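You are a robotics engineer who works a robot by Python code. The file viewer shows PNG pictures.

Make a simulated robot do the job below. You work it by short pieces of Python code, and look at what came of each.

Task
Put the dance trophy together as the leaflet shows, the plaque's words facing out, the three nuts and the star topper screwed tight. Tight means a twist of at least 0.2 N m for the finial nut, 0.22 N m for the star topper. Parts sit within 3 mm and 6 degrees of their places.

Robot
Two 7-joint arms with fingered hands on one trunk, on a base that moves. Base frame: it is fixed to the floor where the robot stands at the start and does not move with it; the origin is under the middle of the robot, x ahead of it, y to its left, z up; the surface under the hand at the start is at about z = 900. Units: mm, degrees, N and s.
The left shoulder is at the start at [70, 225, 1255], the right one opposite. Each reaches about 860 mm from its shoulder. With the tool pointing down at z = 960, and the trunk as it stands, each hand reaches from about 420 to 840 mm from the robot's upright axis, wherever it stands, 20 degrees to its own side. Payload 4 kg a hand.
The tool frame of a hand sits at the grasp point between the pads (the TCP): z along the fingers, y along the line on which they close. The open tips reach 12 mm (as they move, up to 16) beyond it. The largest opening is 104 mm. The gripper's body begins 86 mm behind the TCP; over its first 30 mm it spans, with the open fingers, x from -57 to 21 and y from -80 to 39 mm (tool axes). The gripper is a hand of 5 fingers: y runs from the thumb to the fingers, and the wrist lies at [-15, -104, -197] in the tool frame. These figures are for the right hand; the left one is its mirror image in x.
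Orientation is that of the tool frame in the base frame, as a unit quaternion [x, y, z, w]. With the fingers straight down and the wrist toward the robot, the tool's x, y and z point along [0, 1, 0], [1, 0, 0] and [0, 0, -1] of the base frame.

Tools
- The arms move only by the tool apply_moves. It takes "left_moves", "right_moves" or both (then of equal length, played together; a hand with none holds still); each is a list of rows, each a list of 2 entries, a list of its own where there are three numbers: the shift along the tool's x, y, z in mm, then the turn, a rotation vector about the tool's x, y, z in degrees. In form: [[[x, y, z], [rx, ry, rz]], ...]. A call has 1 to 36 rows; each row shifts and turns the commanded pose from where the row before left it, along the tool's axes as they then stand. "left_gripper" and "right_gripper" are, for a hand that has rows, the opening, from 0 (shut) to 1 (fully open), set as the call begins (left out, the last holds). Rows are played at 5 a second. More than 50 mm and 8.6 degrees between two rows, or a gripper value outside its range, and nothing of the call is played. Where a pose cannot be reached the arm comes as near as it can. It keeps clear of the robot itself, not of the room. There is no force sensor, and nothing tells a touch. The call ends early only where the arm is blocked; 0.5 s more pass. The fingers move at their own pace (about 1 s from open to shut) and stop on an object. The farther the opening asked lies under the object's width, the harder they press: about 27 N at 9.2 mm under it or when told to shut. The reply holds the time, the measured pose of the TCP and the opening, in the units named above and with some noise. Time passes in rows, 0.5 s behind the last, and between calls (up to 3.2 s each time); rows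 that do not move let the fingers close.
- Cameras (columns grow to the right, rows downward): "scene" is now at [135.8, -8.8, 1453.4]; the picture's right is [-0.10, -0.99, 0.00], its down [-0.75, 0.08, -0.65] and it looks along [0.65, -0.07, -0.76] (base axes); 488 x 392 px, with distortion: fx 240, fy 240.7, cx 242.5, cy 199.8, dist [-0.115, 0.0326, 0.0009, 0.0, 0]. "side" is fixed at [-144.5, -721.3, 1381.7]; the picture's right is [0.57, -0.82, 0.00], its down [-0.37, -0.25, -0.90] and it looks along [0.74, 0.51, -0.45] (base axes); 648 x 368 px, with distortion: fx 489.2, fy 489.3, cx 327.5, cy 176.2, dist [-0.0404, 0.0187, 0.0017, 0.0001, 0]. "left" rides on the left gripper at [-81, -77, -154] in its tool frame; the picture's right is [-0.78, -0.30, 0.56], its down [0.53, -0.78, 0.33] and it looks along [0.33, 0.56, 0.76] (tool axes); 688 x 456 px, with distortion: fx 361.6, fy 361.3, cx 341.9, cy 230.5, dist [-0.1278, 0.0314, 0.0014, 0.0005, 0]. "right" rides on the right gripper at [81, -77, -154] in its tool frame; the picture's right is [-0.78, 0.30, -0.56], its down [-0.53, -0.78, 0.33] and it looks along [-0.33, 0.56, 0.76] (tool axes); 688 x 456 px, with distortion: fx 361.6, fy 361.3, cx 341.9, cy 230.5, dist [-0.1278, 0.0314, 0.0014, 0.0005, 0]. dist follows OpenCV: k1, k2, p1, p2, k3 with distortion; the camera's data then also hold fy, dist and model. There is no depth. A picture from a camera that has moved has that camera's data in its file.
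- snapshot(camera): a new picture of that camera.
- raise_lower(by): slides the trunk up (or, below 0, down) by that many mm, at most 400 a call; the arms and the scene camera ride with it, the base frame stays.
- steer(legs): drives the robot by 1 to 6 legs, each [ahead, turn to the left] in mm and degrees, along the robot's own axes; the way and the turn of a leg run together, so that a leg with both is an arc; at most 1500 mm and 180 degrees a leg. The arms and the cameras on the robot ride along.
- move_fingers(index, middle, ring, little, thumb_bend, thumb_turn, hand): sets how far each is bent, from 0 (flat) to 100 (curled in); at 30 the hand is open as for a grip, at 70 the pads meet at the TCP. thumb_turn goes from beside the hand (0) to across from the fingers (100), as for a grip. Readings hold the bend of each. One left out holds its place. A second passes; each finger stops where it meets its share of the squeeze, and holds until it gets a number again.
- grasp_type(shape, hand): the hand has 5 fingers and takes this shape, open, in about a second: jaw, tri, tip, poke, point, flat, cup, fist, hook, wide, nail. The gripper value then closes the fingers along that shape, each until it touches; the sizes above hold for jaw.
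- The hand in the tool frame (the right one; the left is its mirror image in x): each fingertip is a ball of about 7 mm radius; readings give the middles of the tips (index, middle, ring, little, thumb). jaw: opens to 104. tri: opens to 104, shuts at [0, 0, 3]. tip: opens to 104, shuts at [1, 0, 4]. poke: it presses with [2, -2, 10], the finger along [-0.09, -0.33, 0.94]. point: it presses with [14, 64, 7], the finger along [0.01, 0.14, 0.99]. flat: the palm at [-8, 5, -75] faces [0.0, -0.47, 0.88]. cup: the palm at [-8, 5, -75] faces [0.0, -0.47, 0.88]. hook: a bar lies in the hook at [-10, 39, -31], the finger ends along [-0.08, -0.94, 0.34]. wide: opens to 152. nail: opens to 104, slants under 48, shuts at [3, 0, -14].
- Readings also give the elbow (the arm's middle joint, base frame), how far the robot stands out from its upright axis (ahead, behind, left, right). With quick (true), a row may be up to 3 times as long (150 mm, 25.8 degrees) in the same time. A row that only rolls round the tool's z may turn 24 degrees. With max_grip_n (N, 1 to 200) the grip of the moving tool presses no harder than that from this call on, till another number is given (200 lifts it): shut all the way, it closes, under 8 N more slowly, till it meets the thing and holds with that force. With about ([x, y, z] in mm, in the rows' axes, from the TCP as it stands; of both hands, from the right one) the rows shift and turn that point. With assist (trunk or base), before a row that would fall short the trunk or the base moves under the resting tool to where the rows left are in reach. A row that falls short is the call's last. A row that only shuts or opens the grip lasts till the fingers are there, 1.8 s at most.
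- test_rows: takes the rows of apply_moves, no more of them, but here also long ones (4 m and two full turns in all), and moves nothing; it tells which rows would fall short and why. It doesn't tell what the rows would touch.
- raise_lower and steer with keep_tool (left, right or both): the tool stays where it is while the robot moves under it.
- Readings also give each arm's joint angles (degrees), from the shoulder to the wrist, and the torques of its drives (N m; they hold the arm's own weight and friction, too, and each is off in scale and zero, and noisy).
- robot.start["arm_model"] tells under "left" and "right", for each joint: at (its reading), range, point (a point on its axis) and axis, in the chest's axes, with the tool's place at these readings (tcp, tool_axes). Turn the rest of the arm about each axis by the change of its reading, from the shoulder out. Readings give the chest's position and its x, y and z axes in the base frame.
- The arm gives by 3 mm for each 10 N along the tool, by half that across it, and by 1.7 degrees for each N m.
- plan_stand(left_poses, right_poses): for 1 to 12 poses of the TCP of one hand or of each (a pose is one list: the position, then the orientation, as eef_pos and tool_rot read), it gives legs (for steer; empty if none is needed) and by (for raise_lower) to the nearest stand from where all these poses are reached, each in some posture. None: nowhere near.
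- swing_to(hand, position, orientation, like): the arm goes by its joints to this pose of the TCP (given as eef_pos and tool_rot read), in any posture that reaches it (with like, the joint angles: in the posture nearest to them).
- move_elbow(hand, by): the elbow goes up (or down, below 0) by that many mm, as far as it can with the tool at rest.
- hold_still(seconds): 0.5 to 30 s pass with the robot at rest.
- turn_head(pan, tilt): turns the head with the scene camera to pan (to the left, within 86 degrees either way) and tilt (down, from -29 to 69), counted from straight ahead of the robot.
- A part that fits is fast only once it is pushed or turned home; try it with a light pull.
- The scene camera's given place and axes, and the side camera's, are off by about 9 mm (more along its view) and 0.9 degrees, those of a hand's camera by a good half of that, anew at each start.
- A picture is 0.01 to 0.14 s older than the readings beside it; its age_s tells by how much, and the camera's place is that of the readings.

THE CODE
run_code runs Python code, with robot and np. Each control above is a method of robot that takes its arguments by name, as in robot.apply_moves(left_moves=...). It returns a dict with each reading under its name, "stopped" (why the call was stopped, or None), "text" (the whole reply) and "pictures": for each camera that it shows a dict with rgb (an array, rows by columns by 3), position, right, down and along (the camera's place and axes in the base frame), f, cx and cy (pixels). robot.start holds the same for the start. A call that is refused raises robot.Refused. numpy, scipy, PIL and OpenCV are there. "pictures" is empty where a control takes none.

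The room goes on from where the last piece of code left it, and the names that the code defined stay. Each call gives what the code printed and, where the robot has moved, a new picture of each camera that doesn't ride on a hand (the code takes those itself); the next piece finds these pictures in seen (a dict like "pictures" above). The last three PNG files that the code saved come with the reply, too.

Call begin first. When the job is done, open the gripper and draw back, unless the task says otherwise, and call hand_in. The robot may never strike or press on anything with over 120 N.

Request:
begin()

```text
The code runs in /workdir/runs/start0.
time_s: 0.0
left_eef_pos: [507.5, 205.1, 1149.0]
left_tool_rot: [0.707, 0.708, 0.0, 0.0]
left_gripper_width: 103.8
left_shape: jaw
left_bend: [30.0, 30.0, 30.0, 30.0, 30.0, 97.0]
left_fingertips: [[-6.1, 57.9, 3.6], [10.6, 59.0, 3.5], [28.4, 60.2, -0.1], [43.4, 57.2, -18.8], [0.2, -59.4, 1.3]]
left_joint angles: [66.2, 45.8, -41.9, 122.2, 55.5, -106.1, 53.9]
left_joint torques: [10.51, 2.03, 5.86, 2.09, -0.59, 0.64, 0.05]
left_elbow: [294.4, 449.2, 1170.6]
right_eef_pos: [468.1, -287.4, 1115.4]
right_tool_rot: [0.707, 0.708, 0.0, 0.0]
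right_gripper_width: 103.8
right_shape: jaw
right_bend: [30.0, 30.0, 30.0, 30.0, 30.0, 97.0]
right_fingertips: [[6.1, 58.3, 3.6], [-10.6, 58.4, 4.2], [-27.6, 59.0, 0.2], [-43.3, 57.5, -19.2], [0.0, -59.2, 1.3]]
right_joint angles: [-19.4, 122.9, 18.3, 129.5, 75.8, -46.4, 66.6]
right_joint torques: [10.08, 7.05, 5.37, -1.37, -0.46, 0.25, -0.04]
right_elbow: [150.9, -498.8, 1422.6]
trunk travel left (down, up): [-750.0, 190.0]
robot x, y, heading: [0.5, 1.6, 0.2]
stands out: [583.0, 270.0, 530.0, 580.0]
chest position: [0.6, -0.5, 1255.7]
chest axes: [[1.0, 0.0, -0.0002], [0.0, 1.0, 0.0], [0.0002, 0.0, 1.0]]
head pan, tilt: [-5.8, 49.2]
at 0 s; pictures: scene, side
```

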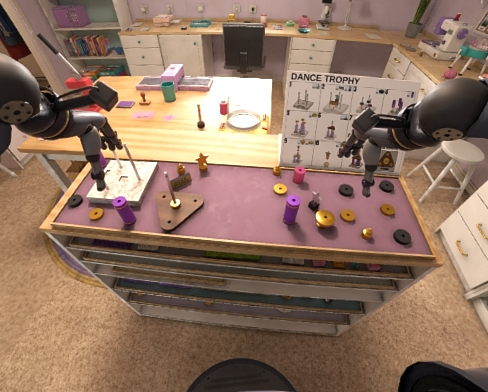

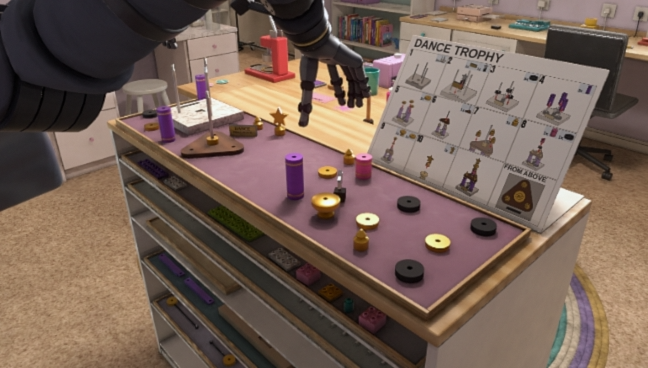

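```python
import numpy as np, cv2
from PIL import Image
print(robot.start.keys())
print(robot.start['arm_model'])
print(robot.start['pictures'].keys(), {k:v for k,v in robot.start['pictures']['scene'].items() if k!='rgb'})
def save(p,name,s=1,crop=None):
    im=p['rgb'] if isinstance(p,dict) else p
    if crop is not None:
        im=im[crop[1]:crop[3],crop[0]:crop[2]]
    if s!=1: im=cv2.resize(im,None,fx=s,fy=s,interpolation=cv2.INTER_CUBIC)
    Image.fromarray(im).save(name)
rl=robot.snapshot(camera='left'); rr=robot.snapshot(camera='right')
print(rl.keys()); print(rl['text'])
save(rl['pictures']['left'],'l.png',2); save(rr['pictures']['right'],'r.png',2)
save(robot.start['pictures']['scene'],'s.png',3)
```

```text
dict_keys(['stopped', 'text', 'time_s', 'left_eef_pos', 'left_tool_rot', 'left_gripper_width', 'left_shape', 'left_bend', 'left_fingertips', 'left_joint angles', 'left_joint torques', 'left_elbow', 'right_eef_pos', 'right_tool_rot', 'right_gripper_width', 'right_shape', 'right_bend', 'right_fingertips', 'right_joint angles', 'right_joint torques', 'right_elbow', 'trunk travel left (down, up)', 'robot x, y, heading', 'stands out', 'chest position', 'chest axes', 'head pan, tilt', 'pictures', 'arm_model'])
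{'left': {'at': [66.2, 45.83, -41.94, 122.18, 55.49, -106.08, 53.88], 'range': [[-66.0, 170.0], [-23.0, 147.0], [-147.0, 147.0], [2.0, 144.0], [-164.0, 164.0], [-115.0, 115.0], [-172.0, 172.0]], 'point': [[69.8, 155.0, 0.1], [69.8, 225.0, 0.1], [132.9, 296.0, -27.8], [295.0, 452.4, -83.0], [342.0, 382.6, -26.8], [402.2, 219.0, 91.7], [435.3, 219.0, 47.8]], 'axis': [[0.0, -1.0, 0.0], [0.4034, 0.0, 0.915], [-0.6376, -0.7172, 0.2811], [0.2186, -0.5184, -0.8267], [-0.2856, 0.7761, -0.5622], [-0.6451, -0.5895, -0.4862], [-0.6019, 0.0001, 0.7985]], 'slides': [False, False, False, False, False, False, False], 'tcp': [506.6, 204.0, -105.5], 'tool_axes': [[0.0, 1.0, -0.0001], [1.0, 0.0, 0.0001], [0.0001, -0.0001, -1.0]]}, 'right': {'at': [-19.39, 122.92, 18.31, 129.46, 75.84, -46.45, 66.61], 'range': [[-66.0, 170.0], [-23.0, 147.0], [-147.0, 147.0], [2.0, 144.0], [-164.0, 164.0], [-115.0, 115.0], [-172.0, 172.0]], 'point': [[69.8, -155.0, 0.1], [69.8, -225.0, 0.1], [87.6, -308.1, 50.8], [149.0, -498.6, 167.9], [228.2, -443.4, 137.6], [364.0, -303.1, 58.2], [397.1, -303.1, 14.3]], 'axis': [[0.0, -1.0, 0.0], [-0.9433, 0.0, 0.3318], [0.1803, -0.8394, 0.5127], [-0.032, 0.5159, 0.856], [0.6444, 0.6653, -0.3769], [0.733, -0.397, 0.5524], [0.6019, 0.0002, -0.7985]], 'slides': [False, False, False, False, False, False, False], 'tcp': [468.5, -288.1, -139.1], 'tool_axes': [[-0.0002, 1.0, 0.0001], [1.0, 0.0002, 0.0001], [0.0001, 0.0001, -1.0]]}}
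dict_keys(['scene', 'right', 'left', 'side']) {'position': array([ 135.8,   -8.8, 1453.4]), 'right': array([-0.1018, -0.9948,  0.    ]), 'down': array([-0.7532,  0.0771, -0.6533]), 'along': array([ 0.6499, -0.0665, -0.7571]), 'f': 240.0, 'cx': 242.5, 'cy': 199.8, 'fy': 240.7, 'dist': array([-0.115 ,  0.0326,  0.0009,  0.    ,  0.    ]), 'model': 'radial', 'age_s': 0.046}
dict_keys(['stopped', 'text', 'taken', 'pictures'])
taken
at 0 s; pictures: l.png, r.png, s.png
```

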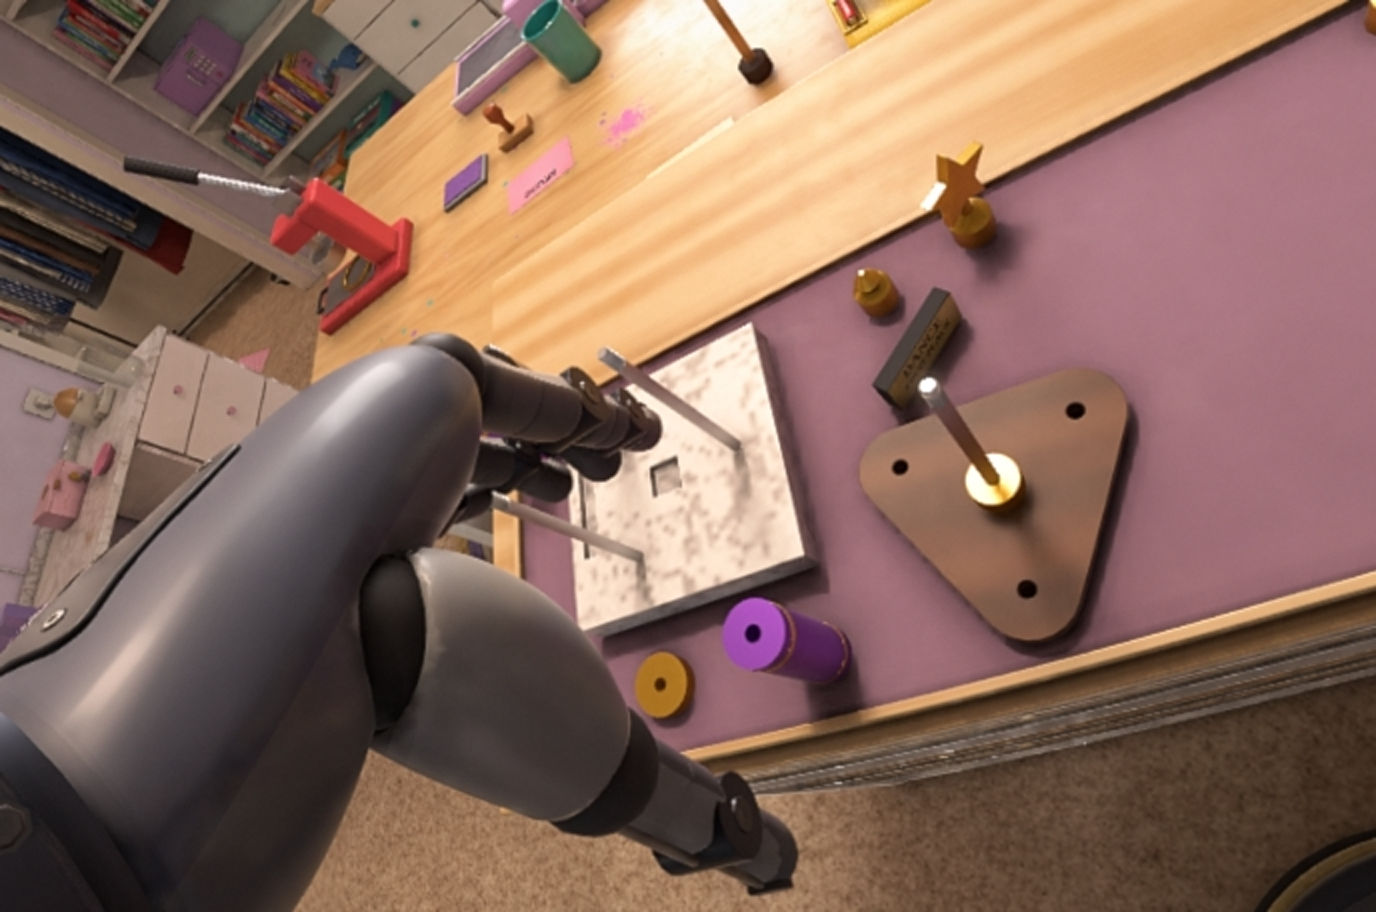

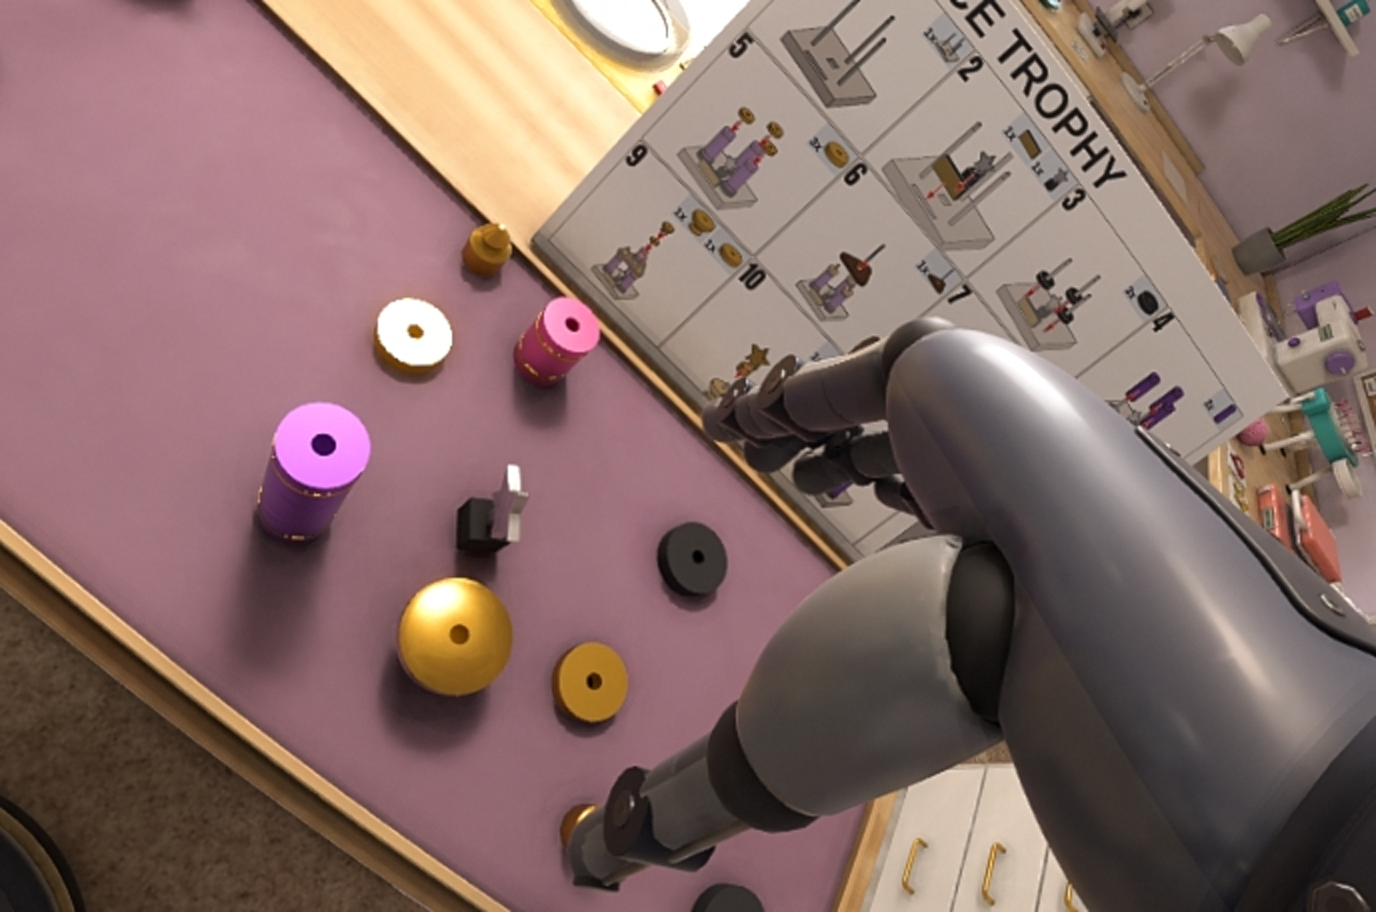

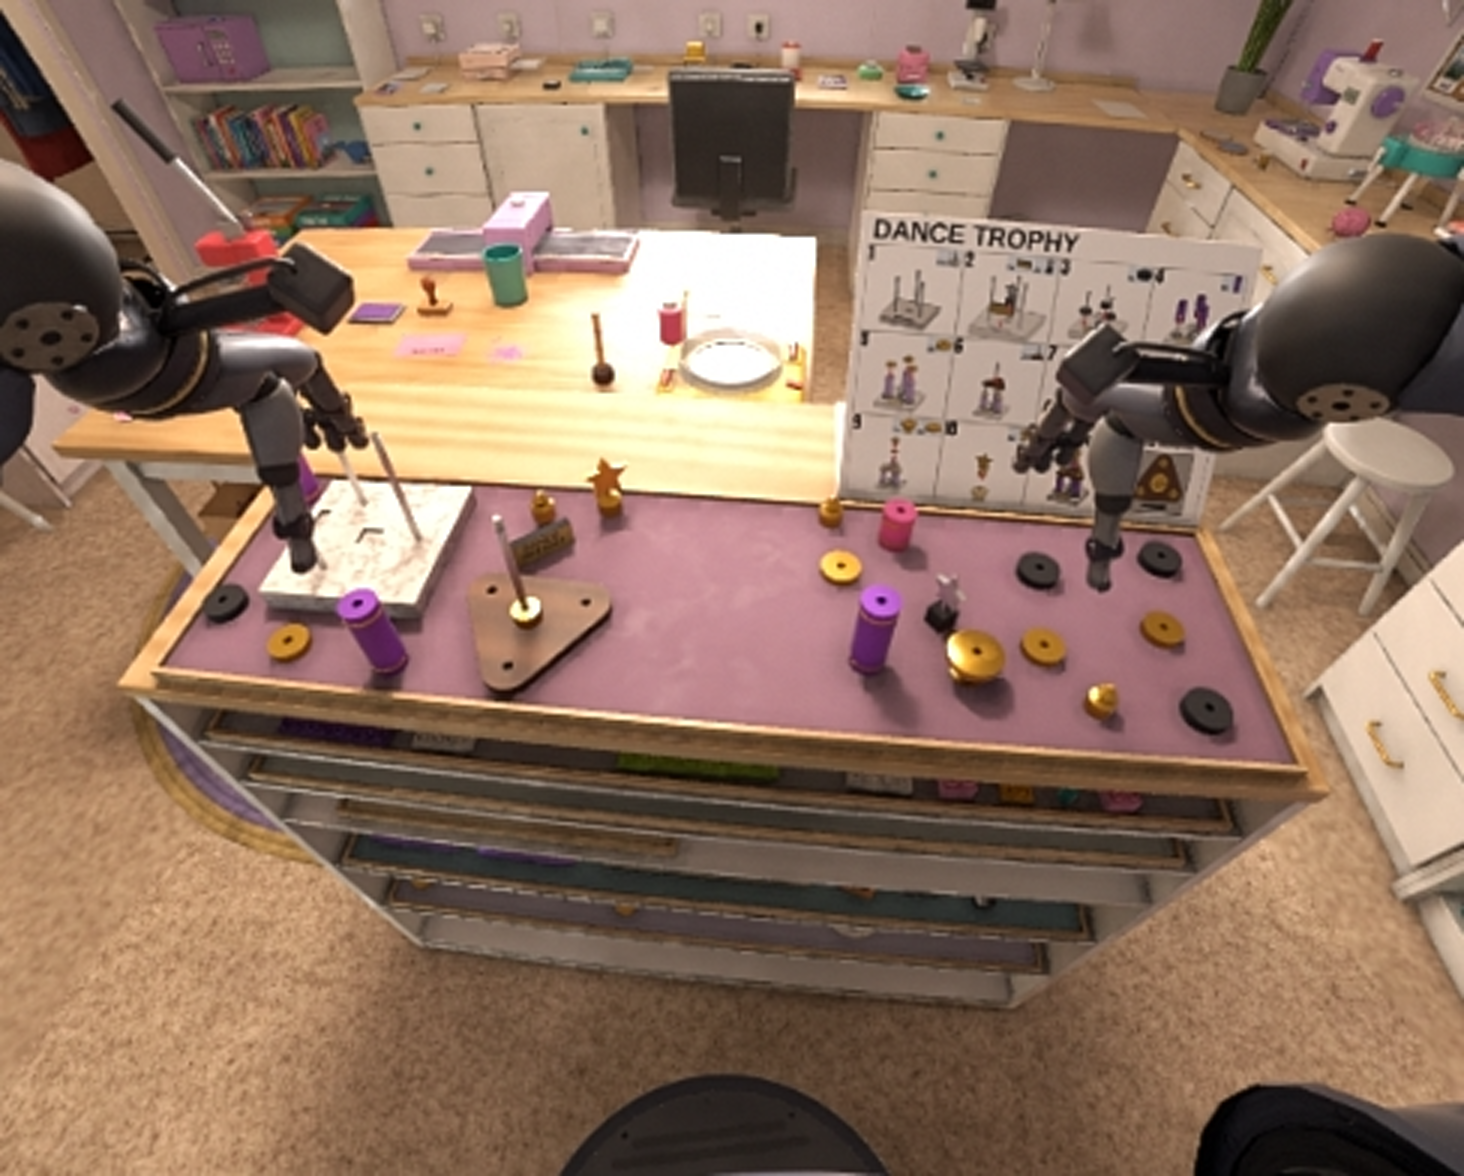

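```python
from scipy.spatial.transform import Rotation as Rot, Slerp
np.set_printoptions(precision=2,suppress=True,linewidth=160)
S=dict(robot.start)
def upd(r):
    for k,v in r.items():
        if k not in ('pictures','text','stopped'): S[k]=v
    return r
def Kof(p): return np.array([[p['f'],0,p['cx']],[0,p.get('fy',p['f']),p['cy']],[0,0,1.]])
def Rof(p): return np.array([p['right'],p['down'],p['along']],float)
def ray(p,uv):
    n=cv2.undistortPointsIter(np.array([[uv]],float),Kof(p),np.array(p['dist'],float),None,None,(cv2.TERM_CRITERIA_COUNT|cv2.TERM_CRITERIA_EPS,50,1e-9))[0,0]
    d=Rof(p).T@np.array([n[0],n[1],1.]); return np.array(p['position'],float),d/np.linalg.norm(d)
def onz(p,uv,z):
    o,d=ray(p,uv); return o+d*(z-o[2])/d[2]
def proj(p,X):
    X=np.atleast_2d(np.array(X,float)); c=(X-p['position'])@Rof(p).T
    x=c[:,0]/c[:,2]; y=c[:,1]/c[:,2]; k1,k2,p1,p2,k3=p['dist']; r2=x*x+y*y
    f=1+k1*r2+k2*r2*r2+k3*r2**3
    xd=x*f+2*p1*x*y+p2*(r2+2*x*x); yd=y*f+p1*(r2+2*y*y)+2*p2*x*y
    return np.stack([p['f']*xd+p['cx'],p.get('fy',p['f'])*yd+p['cy']],1)
def tri(obs):
    A=np.zeros((3,3));b=np.zeros(3);rs=[]
    for p,uv in obs:
        o,d=ray(p,uv);M=np.eye(3)-np.outer(d,d);A+=M;b+=M@o;rs.append((o,M))
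    X=np.linalg.solve(A,b); return X,[round(float(np.linalg.norm(M@(X-o))),1) for o,M in rs]
sc=robot.start['pictures']['scene']; sd=robot.start['pictures']['side']; L0=rl['pictures']['left']; R0=rr['pictures']['right']
print({k:v for k,v in R0.items() if k!='rgb'})
print('leaflet corners')
print(tri([(sc,(864/3,212/3)),(sd,(411,34))]))
print(tri([(sc,(1260/3,246/3)),(sd,(609,69))]))
print(tri([(sc,(840/3,498/3)),(sd,(369,151)),(R0,(532/2,243/2))]))
print(tri([(sc,(1202/3,527/3)),(sd,(541,230))]))
print('gold disc',tri([(sc,(841/3,565/3)),(sd,(327,171)),(R0,(415/2,331/2))]))
print('black',tri([(sc,(1038/3,568/3)),(sd,(408,202)),(R0,(697/2,557/2))]))
print('purple',tri([(sc,(881/3,601/3)),(sd,(294,157)),(R0,(323/2,444/2))]))
print('pink',tri([(sc,(899/3,511/3)),(sd,(364,157)),(R0,(572/2,324/2))]))
print('purple L',tri([(sc,(358/3,603/3)),(sd,(165,108)),(L0,(752/2,633/2))]))
print('rod',tri([(sc,(499/3,519/3)),(L0,(929/2,386/2))]))
print('rod',tri([(sc,(375/3,435/3)),(L0,(603/2,353/2))]))
```

```text
{'position': array([ 391.8, -207.1, 1270.2]), 'right': array([ 0.3 , -0.78,  0.56]), 'down': array([-0.78, -0.54, -0.33]), 'along': array([ 0.56, -0.33, -0.76]), 'f': 361.6, 'cx': 341.9, 'cy': 230.5, 'fy': 361.3, 'dist': array([-0.13,  0.03,  0.  ,  0.  ,  0.  ]), 'model': 'radial', 'age_s': 0.048}
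leaflet corners
(array([ 903.34, -232.8 , 1171.67]), [5.3, 5.3])
(array([ 823.44, -652.21, 1168.78]), [5.3, 5.3])
(array([ 743.59, -208.91,  917.13]), [11.9, 23.8, 14.6])
(array([ 665.01, -620.45,  909.03]), [6.0, 6.0])
gold disc (array([ 628.67, -182.13,  918.04]), [5.6, 8.9, 8.9])
black (array([ 601.19, -388.47,  921.63]), [7.8, 7.2, 8.4])
purple (array([ 512.99, -184.27,  995.36]), [6.7, 9.3, 9.1])
pink (array([ 670.02, -249.64,  951.22]), [6.5, 9.3, 8.7])
purple L (array([556.92, 256.93, 999.38]), [9.3, 15.2, 8.9])
rod (array([ 565.41,  126.91, 1071.96]), [1.3, 1.3])
rod (array([ 649.58,  232.48, 1101.78]), [3.3, 3.3])
at 0 s; pictures: none, as the robot has not moved
```

```python
def pose(h):
    return np.array(S[h+'_eef_pos'],float), Rot.from_quat(S[h+'_tool_rot']).as_matrix()
def rows_between(p0,R0_,p1,R1_,step=30,astep=7.0,minn=1):
    rv=Rot.from_matrix(R0_.T@R1_).as_rotvec()
    n=max(minn,int(np.ceil(np.linalg.norm(p1-p0)/step-1e-9)),int(np.ceil(np.degrees(np.linalg.norm(rv))/astep-1e-9)))
    rows=[];R=R0_.copy();d=(p1-p0)/n
    for i in range(n):
        rows.append([list(map(float,R.T@d)),list(map(float,np.degrees(rv/n)))])
        R=R@Rot.from_rotvec(rv/n).as_matrix()
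    return rows
CAM={'right':(np.array([81,-77,-154.]),np.array([[-0.78,0.30,-0.56],[-0.53,-0.78,0.33],[-0.33,0.56,0.76]])),
     'left':(np.array([-81,-77,-154.]),np.array([[-0.78,-0.30,0.56],[0.53,-0.78,0.33],[0.33,0.56,0.76]]))}
for h,P in (('right',R0),('left',L0)):
    p,R=pose(h)
    print(h,np.round(R.T@(P['position']-p),2)); print(np.round(Rof(P)@R,4).tolist())
def Rdown(yaw=0):
    # fingers down; tool y points along heading yaw
    return Rot.from_euler('z',yaw,degrees=True).as_matrix()@np.array([[0,1,0],[1,0,0],[0,0,-1.]])
def orth(M):
    u,s,v=np.linalg.svd(M); return u@v
def tool_for_cam(h,cpos,along,right):
    along=np.array(along,float);along/=np.linalg.norm(along);right=np.array(right,float);right-=along*(right@along);right/=np.linalg.norm(right)
    Rc=np.array([right,np.cross(along,right),along])
    t,Rct=CAM[h];R=orth(Rc.T@orth(Rct))
    return np.array(cpos)-R@t,R
def test(h,p,R):
    p0,R0_=pose(h)
    r=robot.test_rows(**{h+'_moves':rows_between(p0,R0_,np.array(p,float),R,50,8.5)}); return r['text']
n=np.array([-0.832,0.158,0.533]); c=np.array([785,-430,1040.]); rt=np.array([-0.187,-0.982,0]); up=np.array([0.525,-0.092,0.847])
for roll in (0,30,45):
    r_=np.cos(np.radians(roll))*rt+np.sin(np.radians(roll))*up
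    p,R=tool_for_cam('right',c+n*330+rt*100-up*50,-n,r_)
    print(roll,p,R.T, test('right',p,R))
```

```text
right [  80.41  -76.19 -154.8 ]
[[-0.7766, 0.2957, -0.5563], [-0.5341, -0.7773, 0.3325], [-0.3341, 0.5554, 0.7615]]
left [ -81.69  -76.82 -154.7 ]
[[-0.7752, -0.2975, 0.5573], [0.5367, -0.7754, 0.3326], [0.3333, 0.557, 0.7607]]
0 [ 602.82 -497.69 1044.47] [[ 0.15  0.76  0.63]
 [ 0.81 -0.46  0.36]
 [ 0.56  0.46 -0.69]] every row is in reach
right fingertips at the last pose, as now bent (base frame): [[653.0, -519.0, 1067.0], [652.0, -532.0, 1056.0], [647.0, -547.0, 1048.0], [632.0, -566.0, 1051.0], [556.0, -471.0, 1022.0]]
30 [ 602.07 -515.29 1048.51] [[-0.06  0.97  0.24]
 [ 0.92 -0.04  0.4 ]
 [ 0.4   0.24 -0.89]] every row is in reach
right fingertips at the last pose, as now bent (base frame): [[656.0, -512.0, 1071.0], [659.0, -528.0, 1066.0], [658.0, -546.0, 1066.0], [650.0, -565.0, 1078.0], [549.0, -513.0, 1024.0]]
45 [ 603.66 -522.93 1053.27] [[-0.2   0.98  0.03]
 [ 0.92  0.17  0.34]
 [ 0.33  0.09 -0.94]] every row is in reach
right fingertips at the last pose, as now bent (base frame): [[657.0, -508.0, 1071.0], [662.0, -524.0, 1070.0], [664.0, -541.0, 1073.0], [659.0, -558.0, 1090.0], [550.0, -534.0, 1031.0]]
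at 0 s; pictures: scene, side
```

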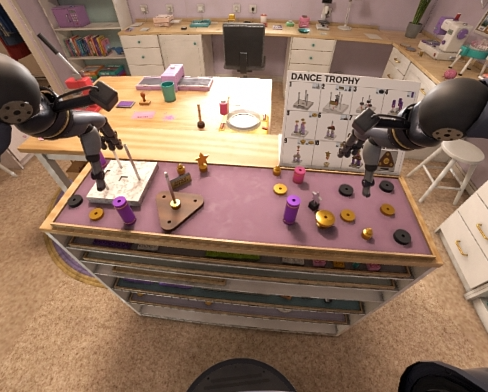

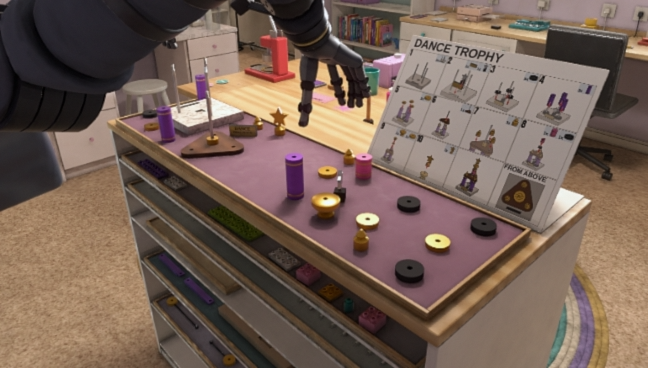

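```python
CMD={}
def sync(h): CMD[h]=pose(h)
sync('left');sync('right')
def move(h,p=None,R=None,step=30,astep=7.0,g=None,minn=1,verbose=True,pad=0,**kw):
    p0,R0_=CMD[h]
    p=p0 if p is None else np.array(p,float); R=R0_ if R is None else R
    rows=rows_between(p0,R0_,p,R,step,astep,minn)+[[[0,0,0],[0,0,0]]]*pad
    for i in range(0,len(rows),36):
        a={h+'_moves':rows[i:i+36]}
        if g is not None: a[h+'_gripper']=g
        r=upd(robot.apply_moves(**a,**kw))
        if r['stopped']: break
    pm,Rm=pose(h)
    e=pm-p; ea=np.degrees(Rot.from_matrix(Rm@R.T).as_rotvec())
    if r['stopped']:
        print('STOPPED',r['stopped']); print(r['text']); sync(h)
    else: CMD[h]=(p,R)
    if verbose: print(h,'at',pm,'err',e,ea,'w',S[h+'_gripper_width'],'t',S['time_s'])
    return r
def snap(c): return robot.snapshot(camera=c)['pictures'][c]
r=upd(robot.grasp_type(shape='fist',hand='right')); print(r['text'])
p,R=tool_for_cam('right',c+n*330+rt*30,-n,np.cos(np.radians(30))*rt+np.sin(np.radians(30))*up)
r=move('right',p,R); print(r['text']); print(r['pictures'].keys())
A=snap('right'); save(A,'r.png',2)
```

```text
time_s: 1.6
left_eef_pos: [507.4, 205.1, 1149.1]
left_tool_rot: [0.707, 0.708, 0.0, 0.0]
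left_gripper_width: 103.8
left_shape: jaw
left_bend: [30.0, 30.0, 30.0, 30.0, 30.0, 97.0]
left_fingertips: [[-6.1, 57.9, 3.6], [10.6, 59.0, 3.5], [28.4, 60.2, -0.1], [43.4, 57.2, -18.8], [0.2, -59.4, 1.3]]
left_joint angles: [66.2, 45.8, -41.9, 122.2, 55.5, -106.1, 53.9]
left_joint torques: [10.39, 1.99, 5.87, 2.42, -0.58, 0.66, 0.02]
left_elbow: [294.4, 449.2, 1170.6]
right_eef_pos: [468.0, -287.5, 1115.6]
right_tool_rot: [0.707, 0.708, 0.0, 0.0]
right_gripper_width: 0.1
right_shape: fist
right_bend: [97.0, 97.0, 98.0, 96.0, 88.0, 65.0]
right_fingertips: [[6.2, -5.6, -55.2], [-9.2, -8.5, -52.5], [-25.8, -8.9, -59.7], [-37.9, -10.1, -61.8], [21.3, 21.2, -19.7]]
right_joint angles: [-19.4, 122.9, 18.3, 129.5, 75.8, -46.5, 66.6]
right_joint torques: [9.93, 6.93, 5.44, -1.31, -0.46, 0.22, -0.05]
right_elbow: [150.9, -498.8, 1422.6]
trunk travel left (down, up): [-750.0, 190.0]
robot x, y, heading: [0.5, 1.6, 0.2]
stands out: [583.0, 270.0, 530.0, 580.0]
chest position: [0.5, -0.6, 1255.7]
chest axes: [[1.0, 0.0, -0.0001], [0.0, 1.0, 0.0], [0.0001, 0.0, 1.0]]
head pan, tilt: [-5.8, 49.2]
right at [ 641.1 -452.1 1091.7] err [-0.31 -0.95  0.84] [ 0.17  0.04 -0.32] w 96.2 t 3.9
time_s: 3.9
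left_eef_pos: [507.3, 205.3, 1148.8]
left_tool_rot: [0.707, 0.708, 0.0, 0.0]
left_gripper_width: 103.8
left_shape: jaw
left_bend: [30.0, 30.0, 30.0, 30.0, 30.0, 97.0]
left_fingertips: [[-6.1, 57.9, 3.6], [10.6, 59.0, 3.5], [28.4, 60.2, -0.1], [43.4, 57.2, -18.8], [0.2, -59.4, 1.3]]
left_joint angles: [66.2, 45.8, -42.0, 122.2, 55.5, -106.1, 53.9]
left_joint torques: [10.54, 1.68, 5.9, 2.17, -0.6, 0.64, 0.0]
left_elbow: [294.4, 449.2, 1170.6]
right_eef_pos: [641.1, -452.1, 1091.7]
right_tool_rot: [0.684, 0.689, 0.233, 0.056]
right_gripper_width: 96.2
right_shape: fist
right_bend: [100.0, 100.0, 100.0, 100.0, 85.0, 85.0]
right_fingertips: [[5.7, -5.6, -57.5], [-10.8, -6.9, -56.8], [-25.1, -8.4, -62.6], [-37.7, -10.4, -67.1], [18.5, 18.5, -19.5]]
right_joint angles: [-54.6, 107.9, 38.1, 87.1, 113.4, -11.1, 3.2]
right_joint torques: [13.83, 7.15, 6.58, -0.35, 0.0, 0.96, -0.01]
right_elbow: [171.1, -534.3, 1309.3]
right joints allow a turn about the tool's z of: [0.0, 0.0]
trunk travel left (down, up): [-750.0, 190.0]
robot x, y, heading: [0.5, 1.6, 0.2]
stands out: [661.0, 270.0, 531.0, 599.0]
chest position: [-1.0, 0.3, 1254.7]
chest axes: [[1.0, -0.0001, 0.0001], [0.0001, 1.0, -0.0007], [-0.0001, 0.0007, 1.0]]
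head pan, tilt: [-5.8, 49.2]
dict_keys([])
at 4 s; pictures: scene, side, r.png
```

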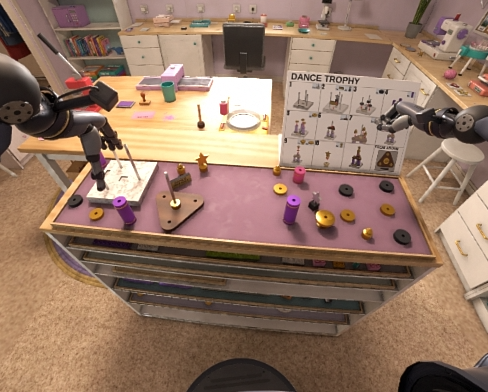

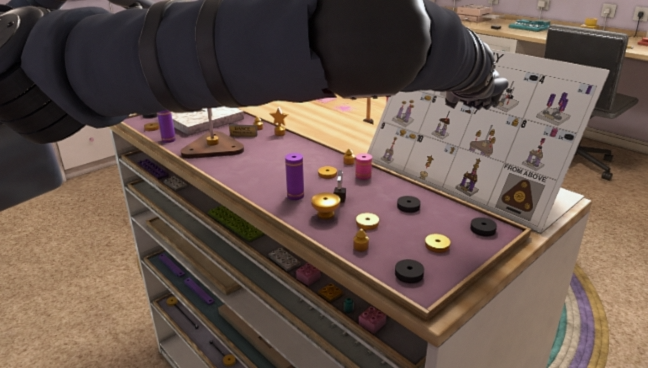

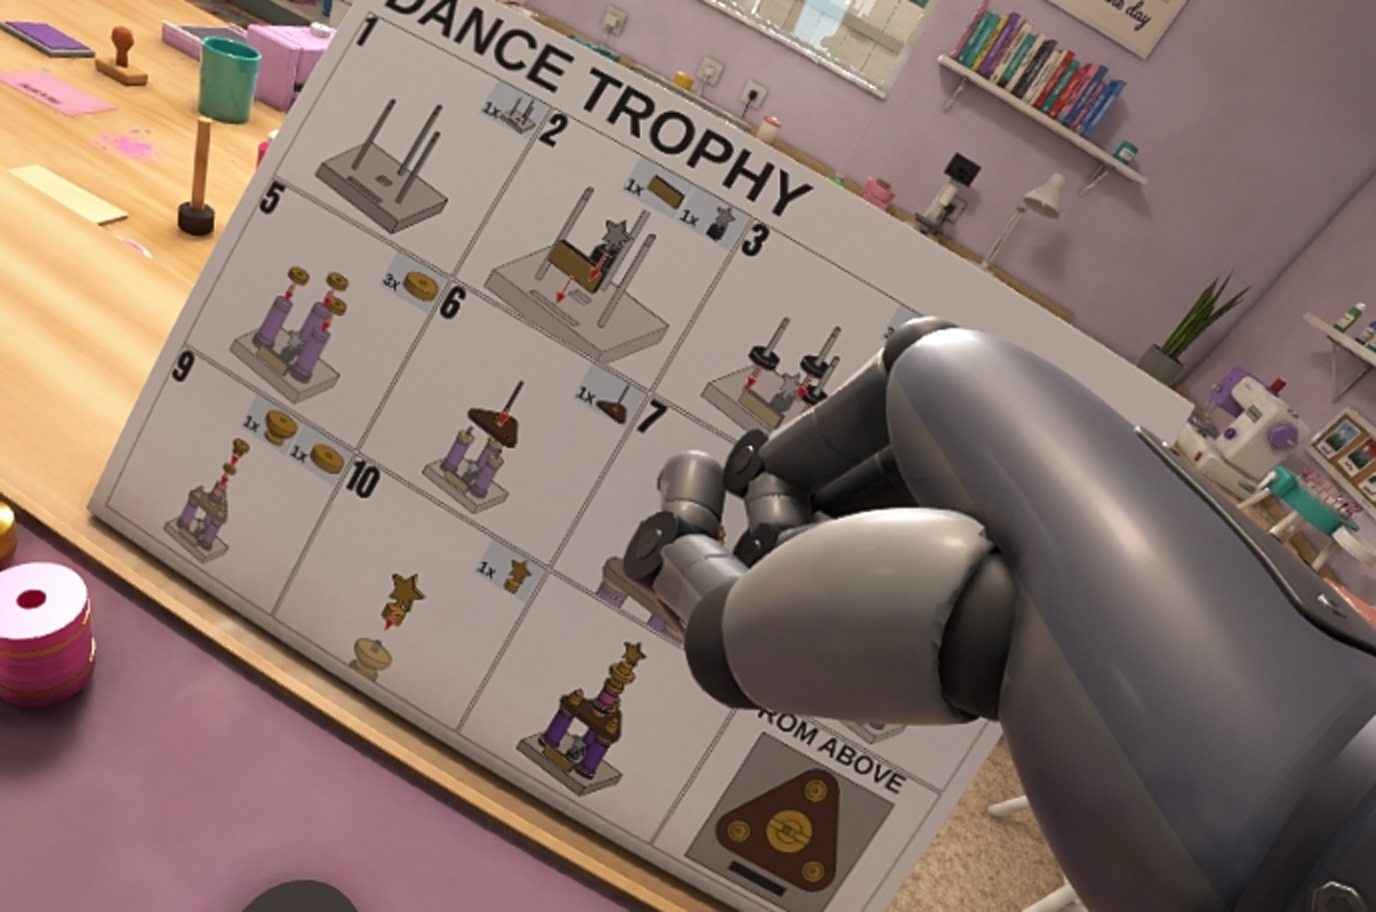

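```python
a=[(740,45),(637,155),(752,277),(855,173),(970,68),(1074,199),(532,243)]
b=[(270,198),(183,365),(362,480),(453,302),(553,130),(757,240),(90,510)]
X=[]
for u,v in zip(a,b):
    x,e=tri([(R0,np.array(u)/2),(A,np.array(v)/2)]);X.append(x);print(x,e)
X=np.array(X);m=X.mean(0);nn=np.linalg.svd(X-m)[2][2];nn*=np.sign(nn[2]);print(nn,(c-m)@nn)
n=nn; c=c-n*((c-m)@n); rt=np.cross([0,0,1],n);rt/=np.linalg.norm(rt);up=np.cross(n,rt);print(rt,up,c)
def rect(P,u0,u1,v0,v1,s):
    uu,vv=np.meshgrid(np.arange(u0,u1,1/s),np.arange(v1,v0,-1/s))
    Xs=c+uu.reshape(-1,1)*rt+vv.reshape(-1,1)*up
    q=proj(P,Xs).astype(np.float32)
    return cv2.remap(P['rgb'],q[:,0].reshape(uu.shape),q[:,1].reshape(uu.shape),cv2.INTER_CUBIC)
save(rect(A,-240,240,-180,180,3),'r.png')
```

```text
[ 810.86 -236.59 1062.08] [1.7, 1.7]
[ 768.48 -228.59  986.24] [1.6, 1.6]
[ 747.56 -330.05  985.53] [1.6, 1.6]
[ 793.1  -335.62 1061.22] [1.4, 1.4]
[ 834.55 -344.18 1137.46] [1.2, 1.2]
[ 818.23 -444.78 1137.44] [0.7, 0.7]
[ 729.96 -208.45  909.6 ] [0.5, 0.5]
[-0.86  0.16  0.49] -18.631091273139983
[-0.18 -0.98  0.  ] [ 0.49 -0.09  0.87] [ 769.07 -427.1  1049.21]
at 4 s; pictures: r.png
```

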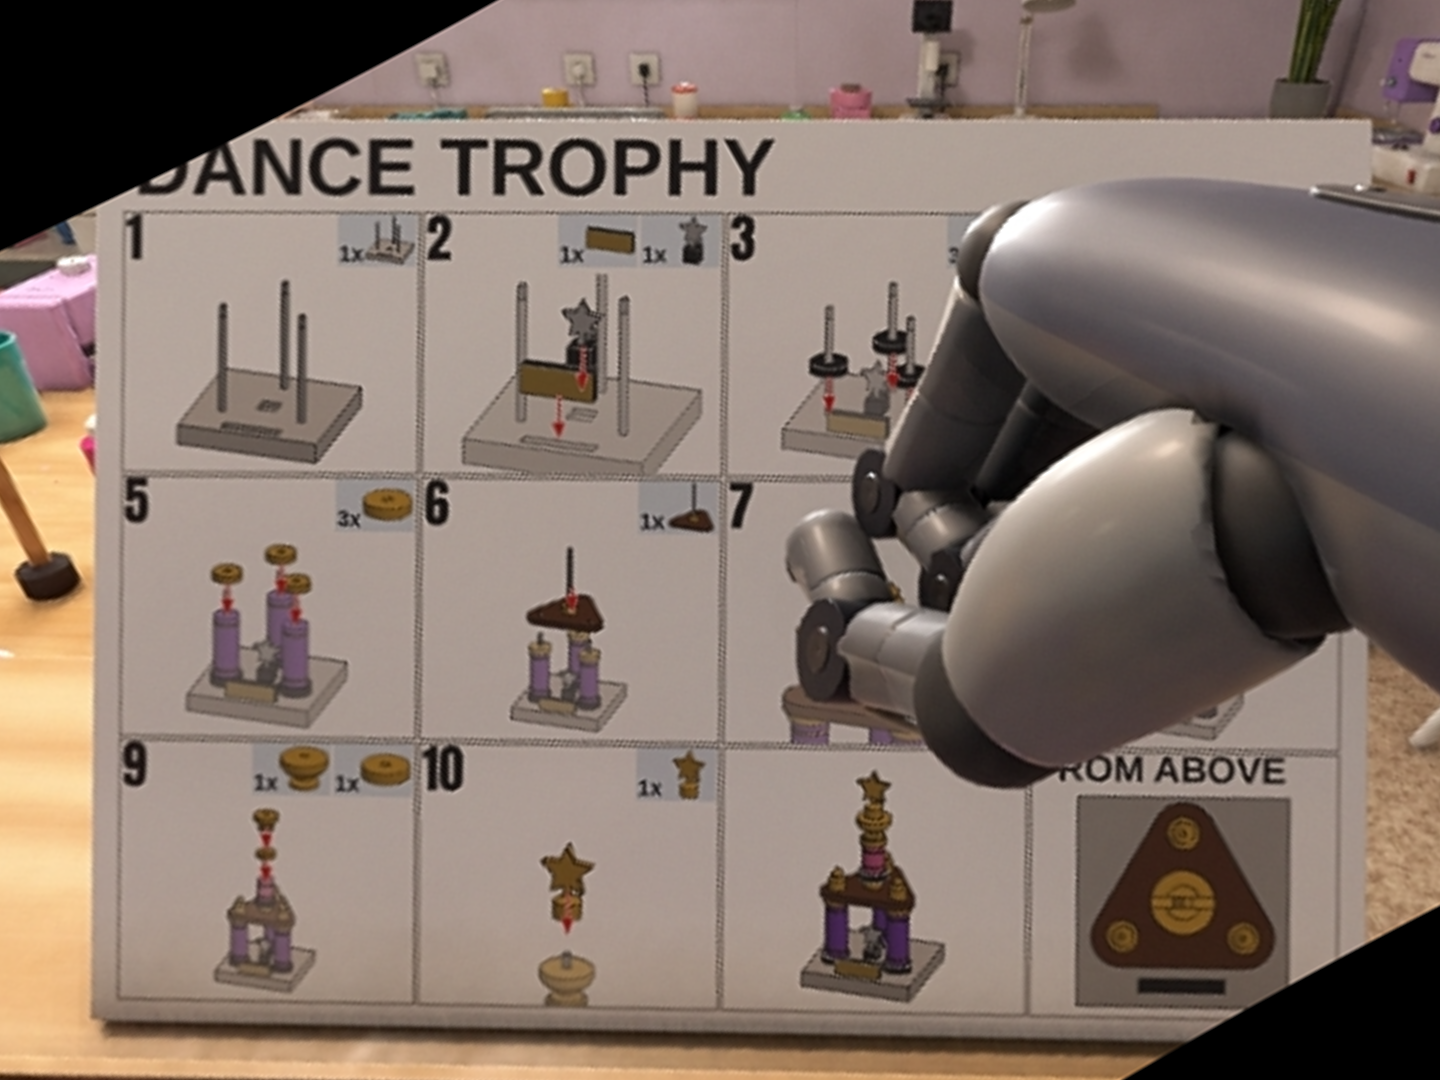

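```python
def lookleaf(u,v,d,roll=30):
    p,R=tool_for_cam('right',c+n*d+rt*u+up*v,-n,np.cos(np.radians(roll))*rt+np.sin(np.radians(roll))*up)
    t=test('right',p,R)
    if 'every row' not in t: print(t); return None
    move('right',p,R); return snap('right')
B1=lookleaf(215,20,260,20)
if B1 is not None: save(rect(B1,-10,215,-80,120,6),'a.png'); save(B1,'b.png',2)
```

```text
right hand would fall short: row 2, 3, 4 (row 2: joint 1, 5 at its end (1 is at the shoulder); short by 7.0 mm and 0.0 degrees; another posture of the arm reaches the last pose; with assist the robot looks for a place from which the rows are in reach)
right fingertips at the last pose, as now bent (base frame): [[629.0, -650.0, 1121.0], [628.0, -664.0, 1114.0], [624.0, -680.0, 1112.0], [621.0, -692.0, 1111.0], [668.0, -629.0, 1105.0]]
at 4 s; pictures: scene, side
```

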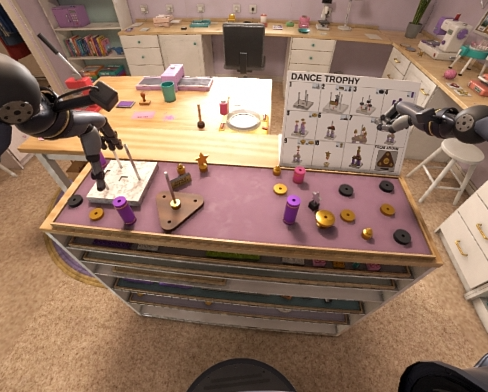

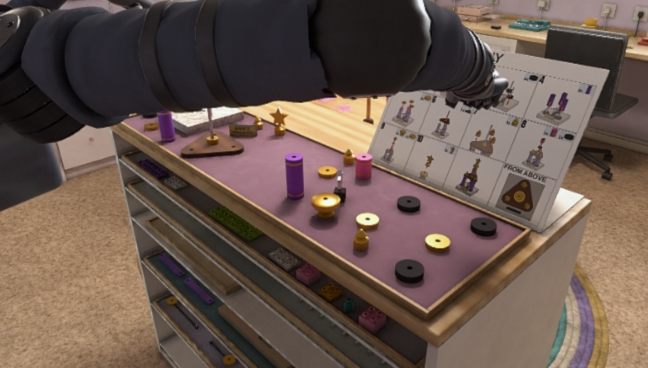

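```python
AM=robot.start['arm_model']
def fk(h,q,full=False):
    m=AM[h];R=np.eye(3);t=np.zeros(3);pts=[];axs=[]
    for i in range(7):
        a=np.array(m['axis'][i]);a=a/np.linalg.norm(a);p=np.array(m['point'][i])
        pts.append(R@p+t);axs.append(R@a)
        Ri=Rot.from_rotvec(a*np.radians(q[i]-m['at'][i])).as_matrix()
        t=R@(p-Ri@p)+t;R=R@Ri
    C=np.array(S['chest axes']).T;cp=np.array(S['chest position'])
    P=C@(R@np.array(m['tcp'])+t)+cp;RR=C@R@np.array(m['tool_axes']).T
    if full: return P,RR,np.array(pts)@C.T+cp,np.array(axs)@C.T
    return P,RR
print(fk('right',S['right_joint angles']),pose('right'))
def ik(h,p,R,q0,iters=100):
    q=np.array(q0,float);rg=np.array(AM[h]['range'],float)
    for it in range(iters):
        P,RR,pts,axs=fk(h,q,True)
        e=np.r_[(p-P)/200,Rot.from_matrix(R@RR.T).as_rotvec()]
        if np.linalg.norm(e)<1e-3: return q,True
        J=np.vstack([np.cross(axs,P-pts).T/200,axs.T])
        dq=np.degrees(J.T@np.linalg.solve(J@J.T+1e-3*np.eye(6),e))
        lim=((q<=rg[:,0]+1e-6)&(dq<0))|((q>=rg[:,1]-1e-6)&(dq>0))
        if lim.any():
            J[:,lim]=0;dq=np.degrees(J.T@np.linalg.solve(J@J.T+1e-3*np.eye(6),e))
        dq*=min(1,20/np.abs(dq).max());q=np.clip(q+dq,rg[:,0],rg[:,1])
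    return q,False
def margin(h,q):
    rg=np.array(AM[h]['range'],float);return np.minimum(q-rg[:,0],rg[:,1]-q)
def sols(h,p,R,N=30,seed=0):
    rg=np.array(AM[h]['range'],float);rs=np.random.RandomState(seed);out=[]
    for i in range(N):
        q,ok=ik(h,p,R,rs.uniform(rg[:,0],rg[:,1])*0.7+0.3*rg.mean(1),60)
        if ok: out.append(q)
    return sorted(out,key=lambda q:-margin(h,q).min())
p,R=tool_for_cam('right',c+n*260+rt*215+up*20,-n,np.cos(np.radians(20))*rt+np.sin(np.radians(20))*up)
for q in sols('right',p,R)[:12]: print(q,margin('right',q).min(),fk('right',q,True)[2][3])
```

```text
(array([ 640.57, -452.21, 1092.17]), array([[-0.06,  0.92,  0.4 ],
       [ 0.97, -0.04,  0.24],
       [ 0.24,  0.4 , -0.88]])) (array([ 641.1, -452.1, 1091.7]), array([[-0.06,  0.92,  0.4 ],
       [ 0.97, -0.04,  0.24],
       [ 0.24,  0.4 , -0.89]]))
[ 59.19  43.83  27.39  31.09  56.21 -67.28 -45.14] 29.094875937055846 [ 276.89 -459.94 1151.81]
[ 72.85  63.6  -72.17  31.06 -32.52  45.17 129.3 ] 29.055350687853014 [ 227.16 -511.79 1212.7 ]
[ 63.88  61.1  -46.13  31.05 -54.04  48.7  134.42] 29.045895822293833 [ 229.47 -506.64 1191.87]
[ 59.81  43.07  30.25  31.03  53.18 -68.02 -45.76] 29.033230659382596 [ 279.92 -457.49 1152.4 ]
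[ 58.44  45.07  22.9   31.    60.91 -66.03 -44.37] 29.002442502788274 [ 272.36 -463.89 1151.84]
[ 80.83  34.03  92.62  31.   -15.7  -74.47 -65.63] 29.000354890620283 [ 327.55 -425.99 1212.45]
[ 60.81  41.95  34.57  31.    48.57 -69.12 -46.74] 28.9951353472004 [ 284.46 -453.81 1153.59]
[ 56.83  48.93   9.06  30.99  75.08 -62.07 -42.6 ] 28.994828317551267 [ 259.11 -475.61 1154.44]
[ 56.59  52.55  -4.3   30.99  88.24 -58.26 -41.96] 28.99289486325543 [ 248.31 -485.81 1160.73]
[ 59.74  43.2   29.78  30.99  53.67 -67.89 -45.68] 28.9927326292182 [ 279.45 -457.92 1152.42]
[ 78.61  34.04  87.01  30.98  -9.4  -74.88 -63.65] 28.983783688196468 [ 326.05 -426.06 1204.4 ]
[ 63.22  39.72  43.77  30.98  38.65 -71.23 -49.1 ] 28.9808011715874 [ 294.01 -446.29 1157.74]
at 4 s; pictures: none, as the robot has not moved
```

```python
def swing(h,p,R,like=None):
    a=dict(hand=h,position=list(map(float,p)),orientation=list(map(float,Rot.from_matrix(R).as_quat())))
    if like is not None: a['like']=list(map(float,like))
    r=upd(robot.swing_to(**a))
    if r['stopped']: print('STOPPED',r['stopped'],r['text']); sync(h)
    else: CMD[h]=(np.array(p,float),R)
    print(h,pose(h)[0],S[h+'_joint angles'],S['time_s']); return r
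pf=np.array([500,-420,1180.])
move('right',pf,R)
print(S['right_joint angles'])
for q in sols('right',pf,R)[:12]: print(q,margin('right',q).min(),fk('right',q,True)[2][3])
r=upd(robot.move_elbow(hand='right',by=-200)); print(r['text'])
```

```text
right at [ 500.6 -420.6 1179.8] err [ 0.6 -0.6 -0.2] [ 0.13 -0.39 -0.32] w 96.2 t 5.5
[-17.4, 66.6, 42.1, 120.2, 73.4, -52.7, 30.1]
[  6.04  51.29  34.33 120.13  66.74 -72.39  22.2 ] 23.871901683528563 [ 107.49 -490.32 1056.17]
[ -9.74  63.02  38.35 120.13  72.13 -58.07  28.1 ] 23.87148716114676 [  62.24 -525.48 1111.56]
[ -4.16  59.49  36.31 120.13  70.58 -62.51  26.36] 23.868311917623274 [  74.91 -516.06 1092.75]
[ -4.2   59.52  36.32 120.13  70.59 -62.47  26.39] 23.867653290808263 [  74.81 -516.16 1092.94]
[  74.74  104.23  -70.37  120.16  -99.2    25.55 -140.35] 23.843199755467083 [  11.39 -550.32 1273.8 ]
[  75.    104.21  -70.59  120.16  -99.22   25.62 -140.37] 23.841099108959554 [  11.4  -550.35 1273.42]
[ 22.31 120.02 -36.56 120.16  16.58  -1.15 117.34] 23.838197922834937 [  26.28 -517.55 1400.03]
[ 22.44  34.22  36.59 120.13  56.76 -91.83  11.73] 23.172226465743137 [ 186.72 -421.15 1011.04]
[142.43   3.1  124.79 120.17 115.21  76.91  68.05] 22.209003870154902 [ 279.51 -260.08 1504.4 ]
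[ -13.52   65.04   40.09  120.14 -106.99   55.45 -150.91] 21.087554492686024 [  55.3  -530.38 1123.24]
[ 24.33  32.11  37.25 120.13  55.25 -94.15  10.17] 20.852869947382146 [ 197.3  -411.37 1008.67]
[133.61  -2.32 118.2  120.15 120.1   86.61  73.19] 20.683930329504488 [ 315.84 -230.1  1472.01]
time_s: 7.1
left_eef_pos: [508.3, 203.4, 1149.3]
left_tool_rot: [0.707, 0.708, 0.0, 0.0]
left_gripper_width: 103.8
left_shape: jaw
left_bend: [30.0, 30.0, 30.0, 30.0, 30.0, 97.0]
left_fingertips: [[-6.1, 57.9, 3.6], [10.6, 59.0, 3.5], [28.4, 60.2, -0.1], [43.4, 57.2, -18.8], [0.2, -59.4, 1.3]]
left_joint angles: [66.9, 45.6, -41.8, 121.9, 55.9, -106.7, 53.8]
left_joint torques: [11.12, 1.46, 6.08, 2.07, -0.5, 0.53, -0.01]
left_elbow: [296.7, 450.5, 1170.1]
right_eef_pos: [499.7, -420.5, 1180.3]
right_tool_rot: [0.704, 0.64, 0.304, 0.043]
right_gripper_width: 96.2
right_shape: fist
right_bend: [100.0, 100.0, 100.0, 100.0, 85.0, 85.0]
right_fingertips: [[5.7, -5.6, -57.5], [-10.8, -6.9, -56.8], [-25.1, -8.4, -62.6], [-37.7, -10.4, -67.1], [18.5, 18.5, -19.5]]
right_joint angles: [25.2, 31.3, 37.7, 120.0, 54.7, -94.9, 9.5]
right_joint torques: [11.26, 7.93, 1.75, 2.93, 0.18, 0.87, 0.0]
right_elbow: [202.6, -408.5, 1004.3]
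right hand out of reach, approached as far as the arm can: row 1
trunk travel left (down, up): [-746.0, 194.0]
robot x, y, heading: [0.5, 1.6, 0.2]
stands out: [584.0, 270.0, 530.0, 529.0]
chest position: [0.8, 0.2, 1248.8]
chest axes: [[1.0, 0.0, -0.0007], [0.0, 1.0, -0.0005], [0.0007, 0.0005, 1.0]]
head pan, tilt: [-5.8, 49.2]
at 7 s; pictures: scene, side
```

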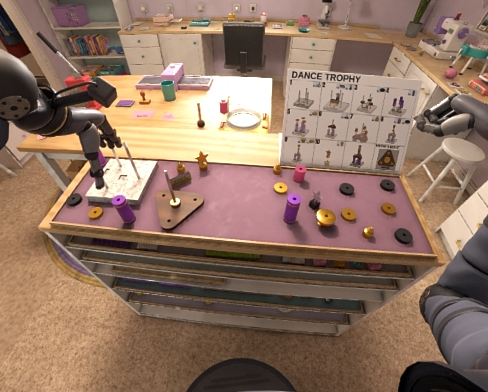

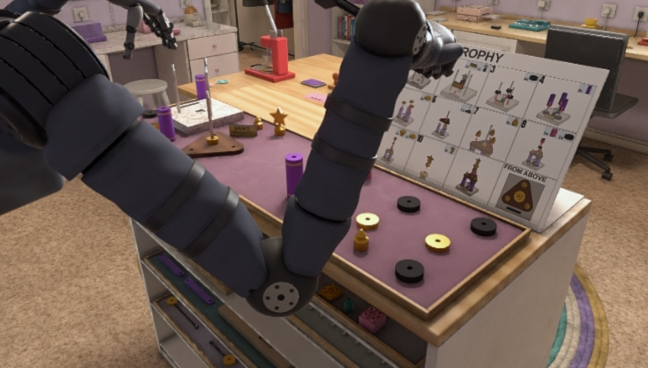

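```python
sync('right')
B1=lookleaf(215,20,260,20)
print(S['right_joint angles'],S['right_elbow'])
if B1 is not None: save(rect(B1,-10,215,-80,120,6),'a.png'); save(B1,'b.png',2)
```

```text
right at [ 661.7 -637.7 1074.4] err [1.79 0.29 0.11] [-0.18  0.19  0.31] w 96.2 t 9.6
[59.1, 44.7, 24.5, 31.5, 58.6, -67.2, -44.2] [277.5, -461.0, 1151.6]
at 10 s; pictures: scene, side, a.png, b.png
```

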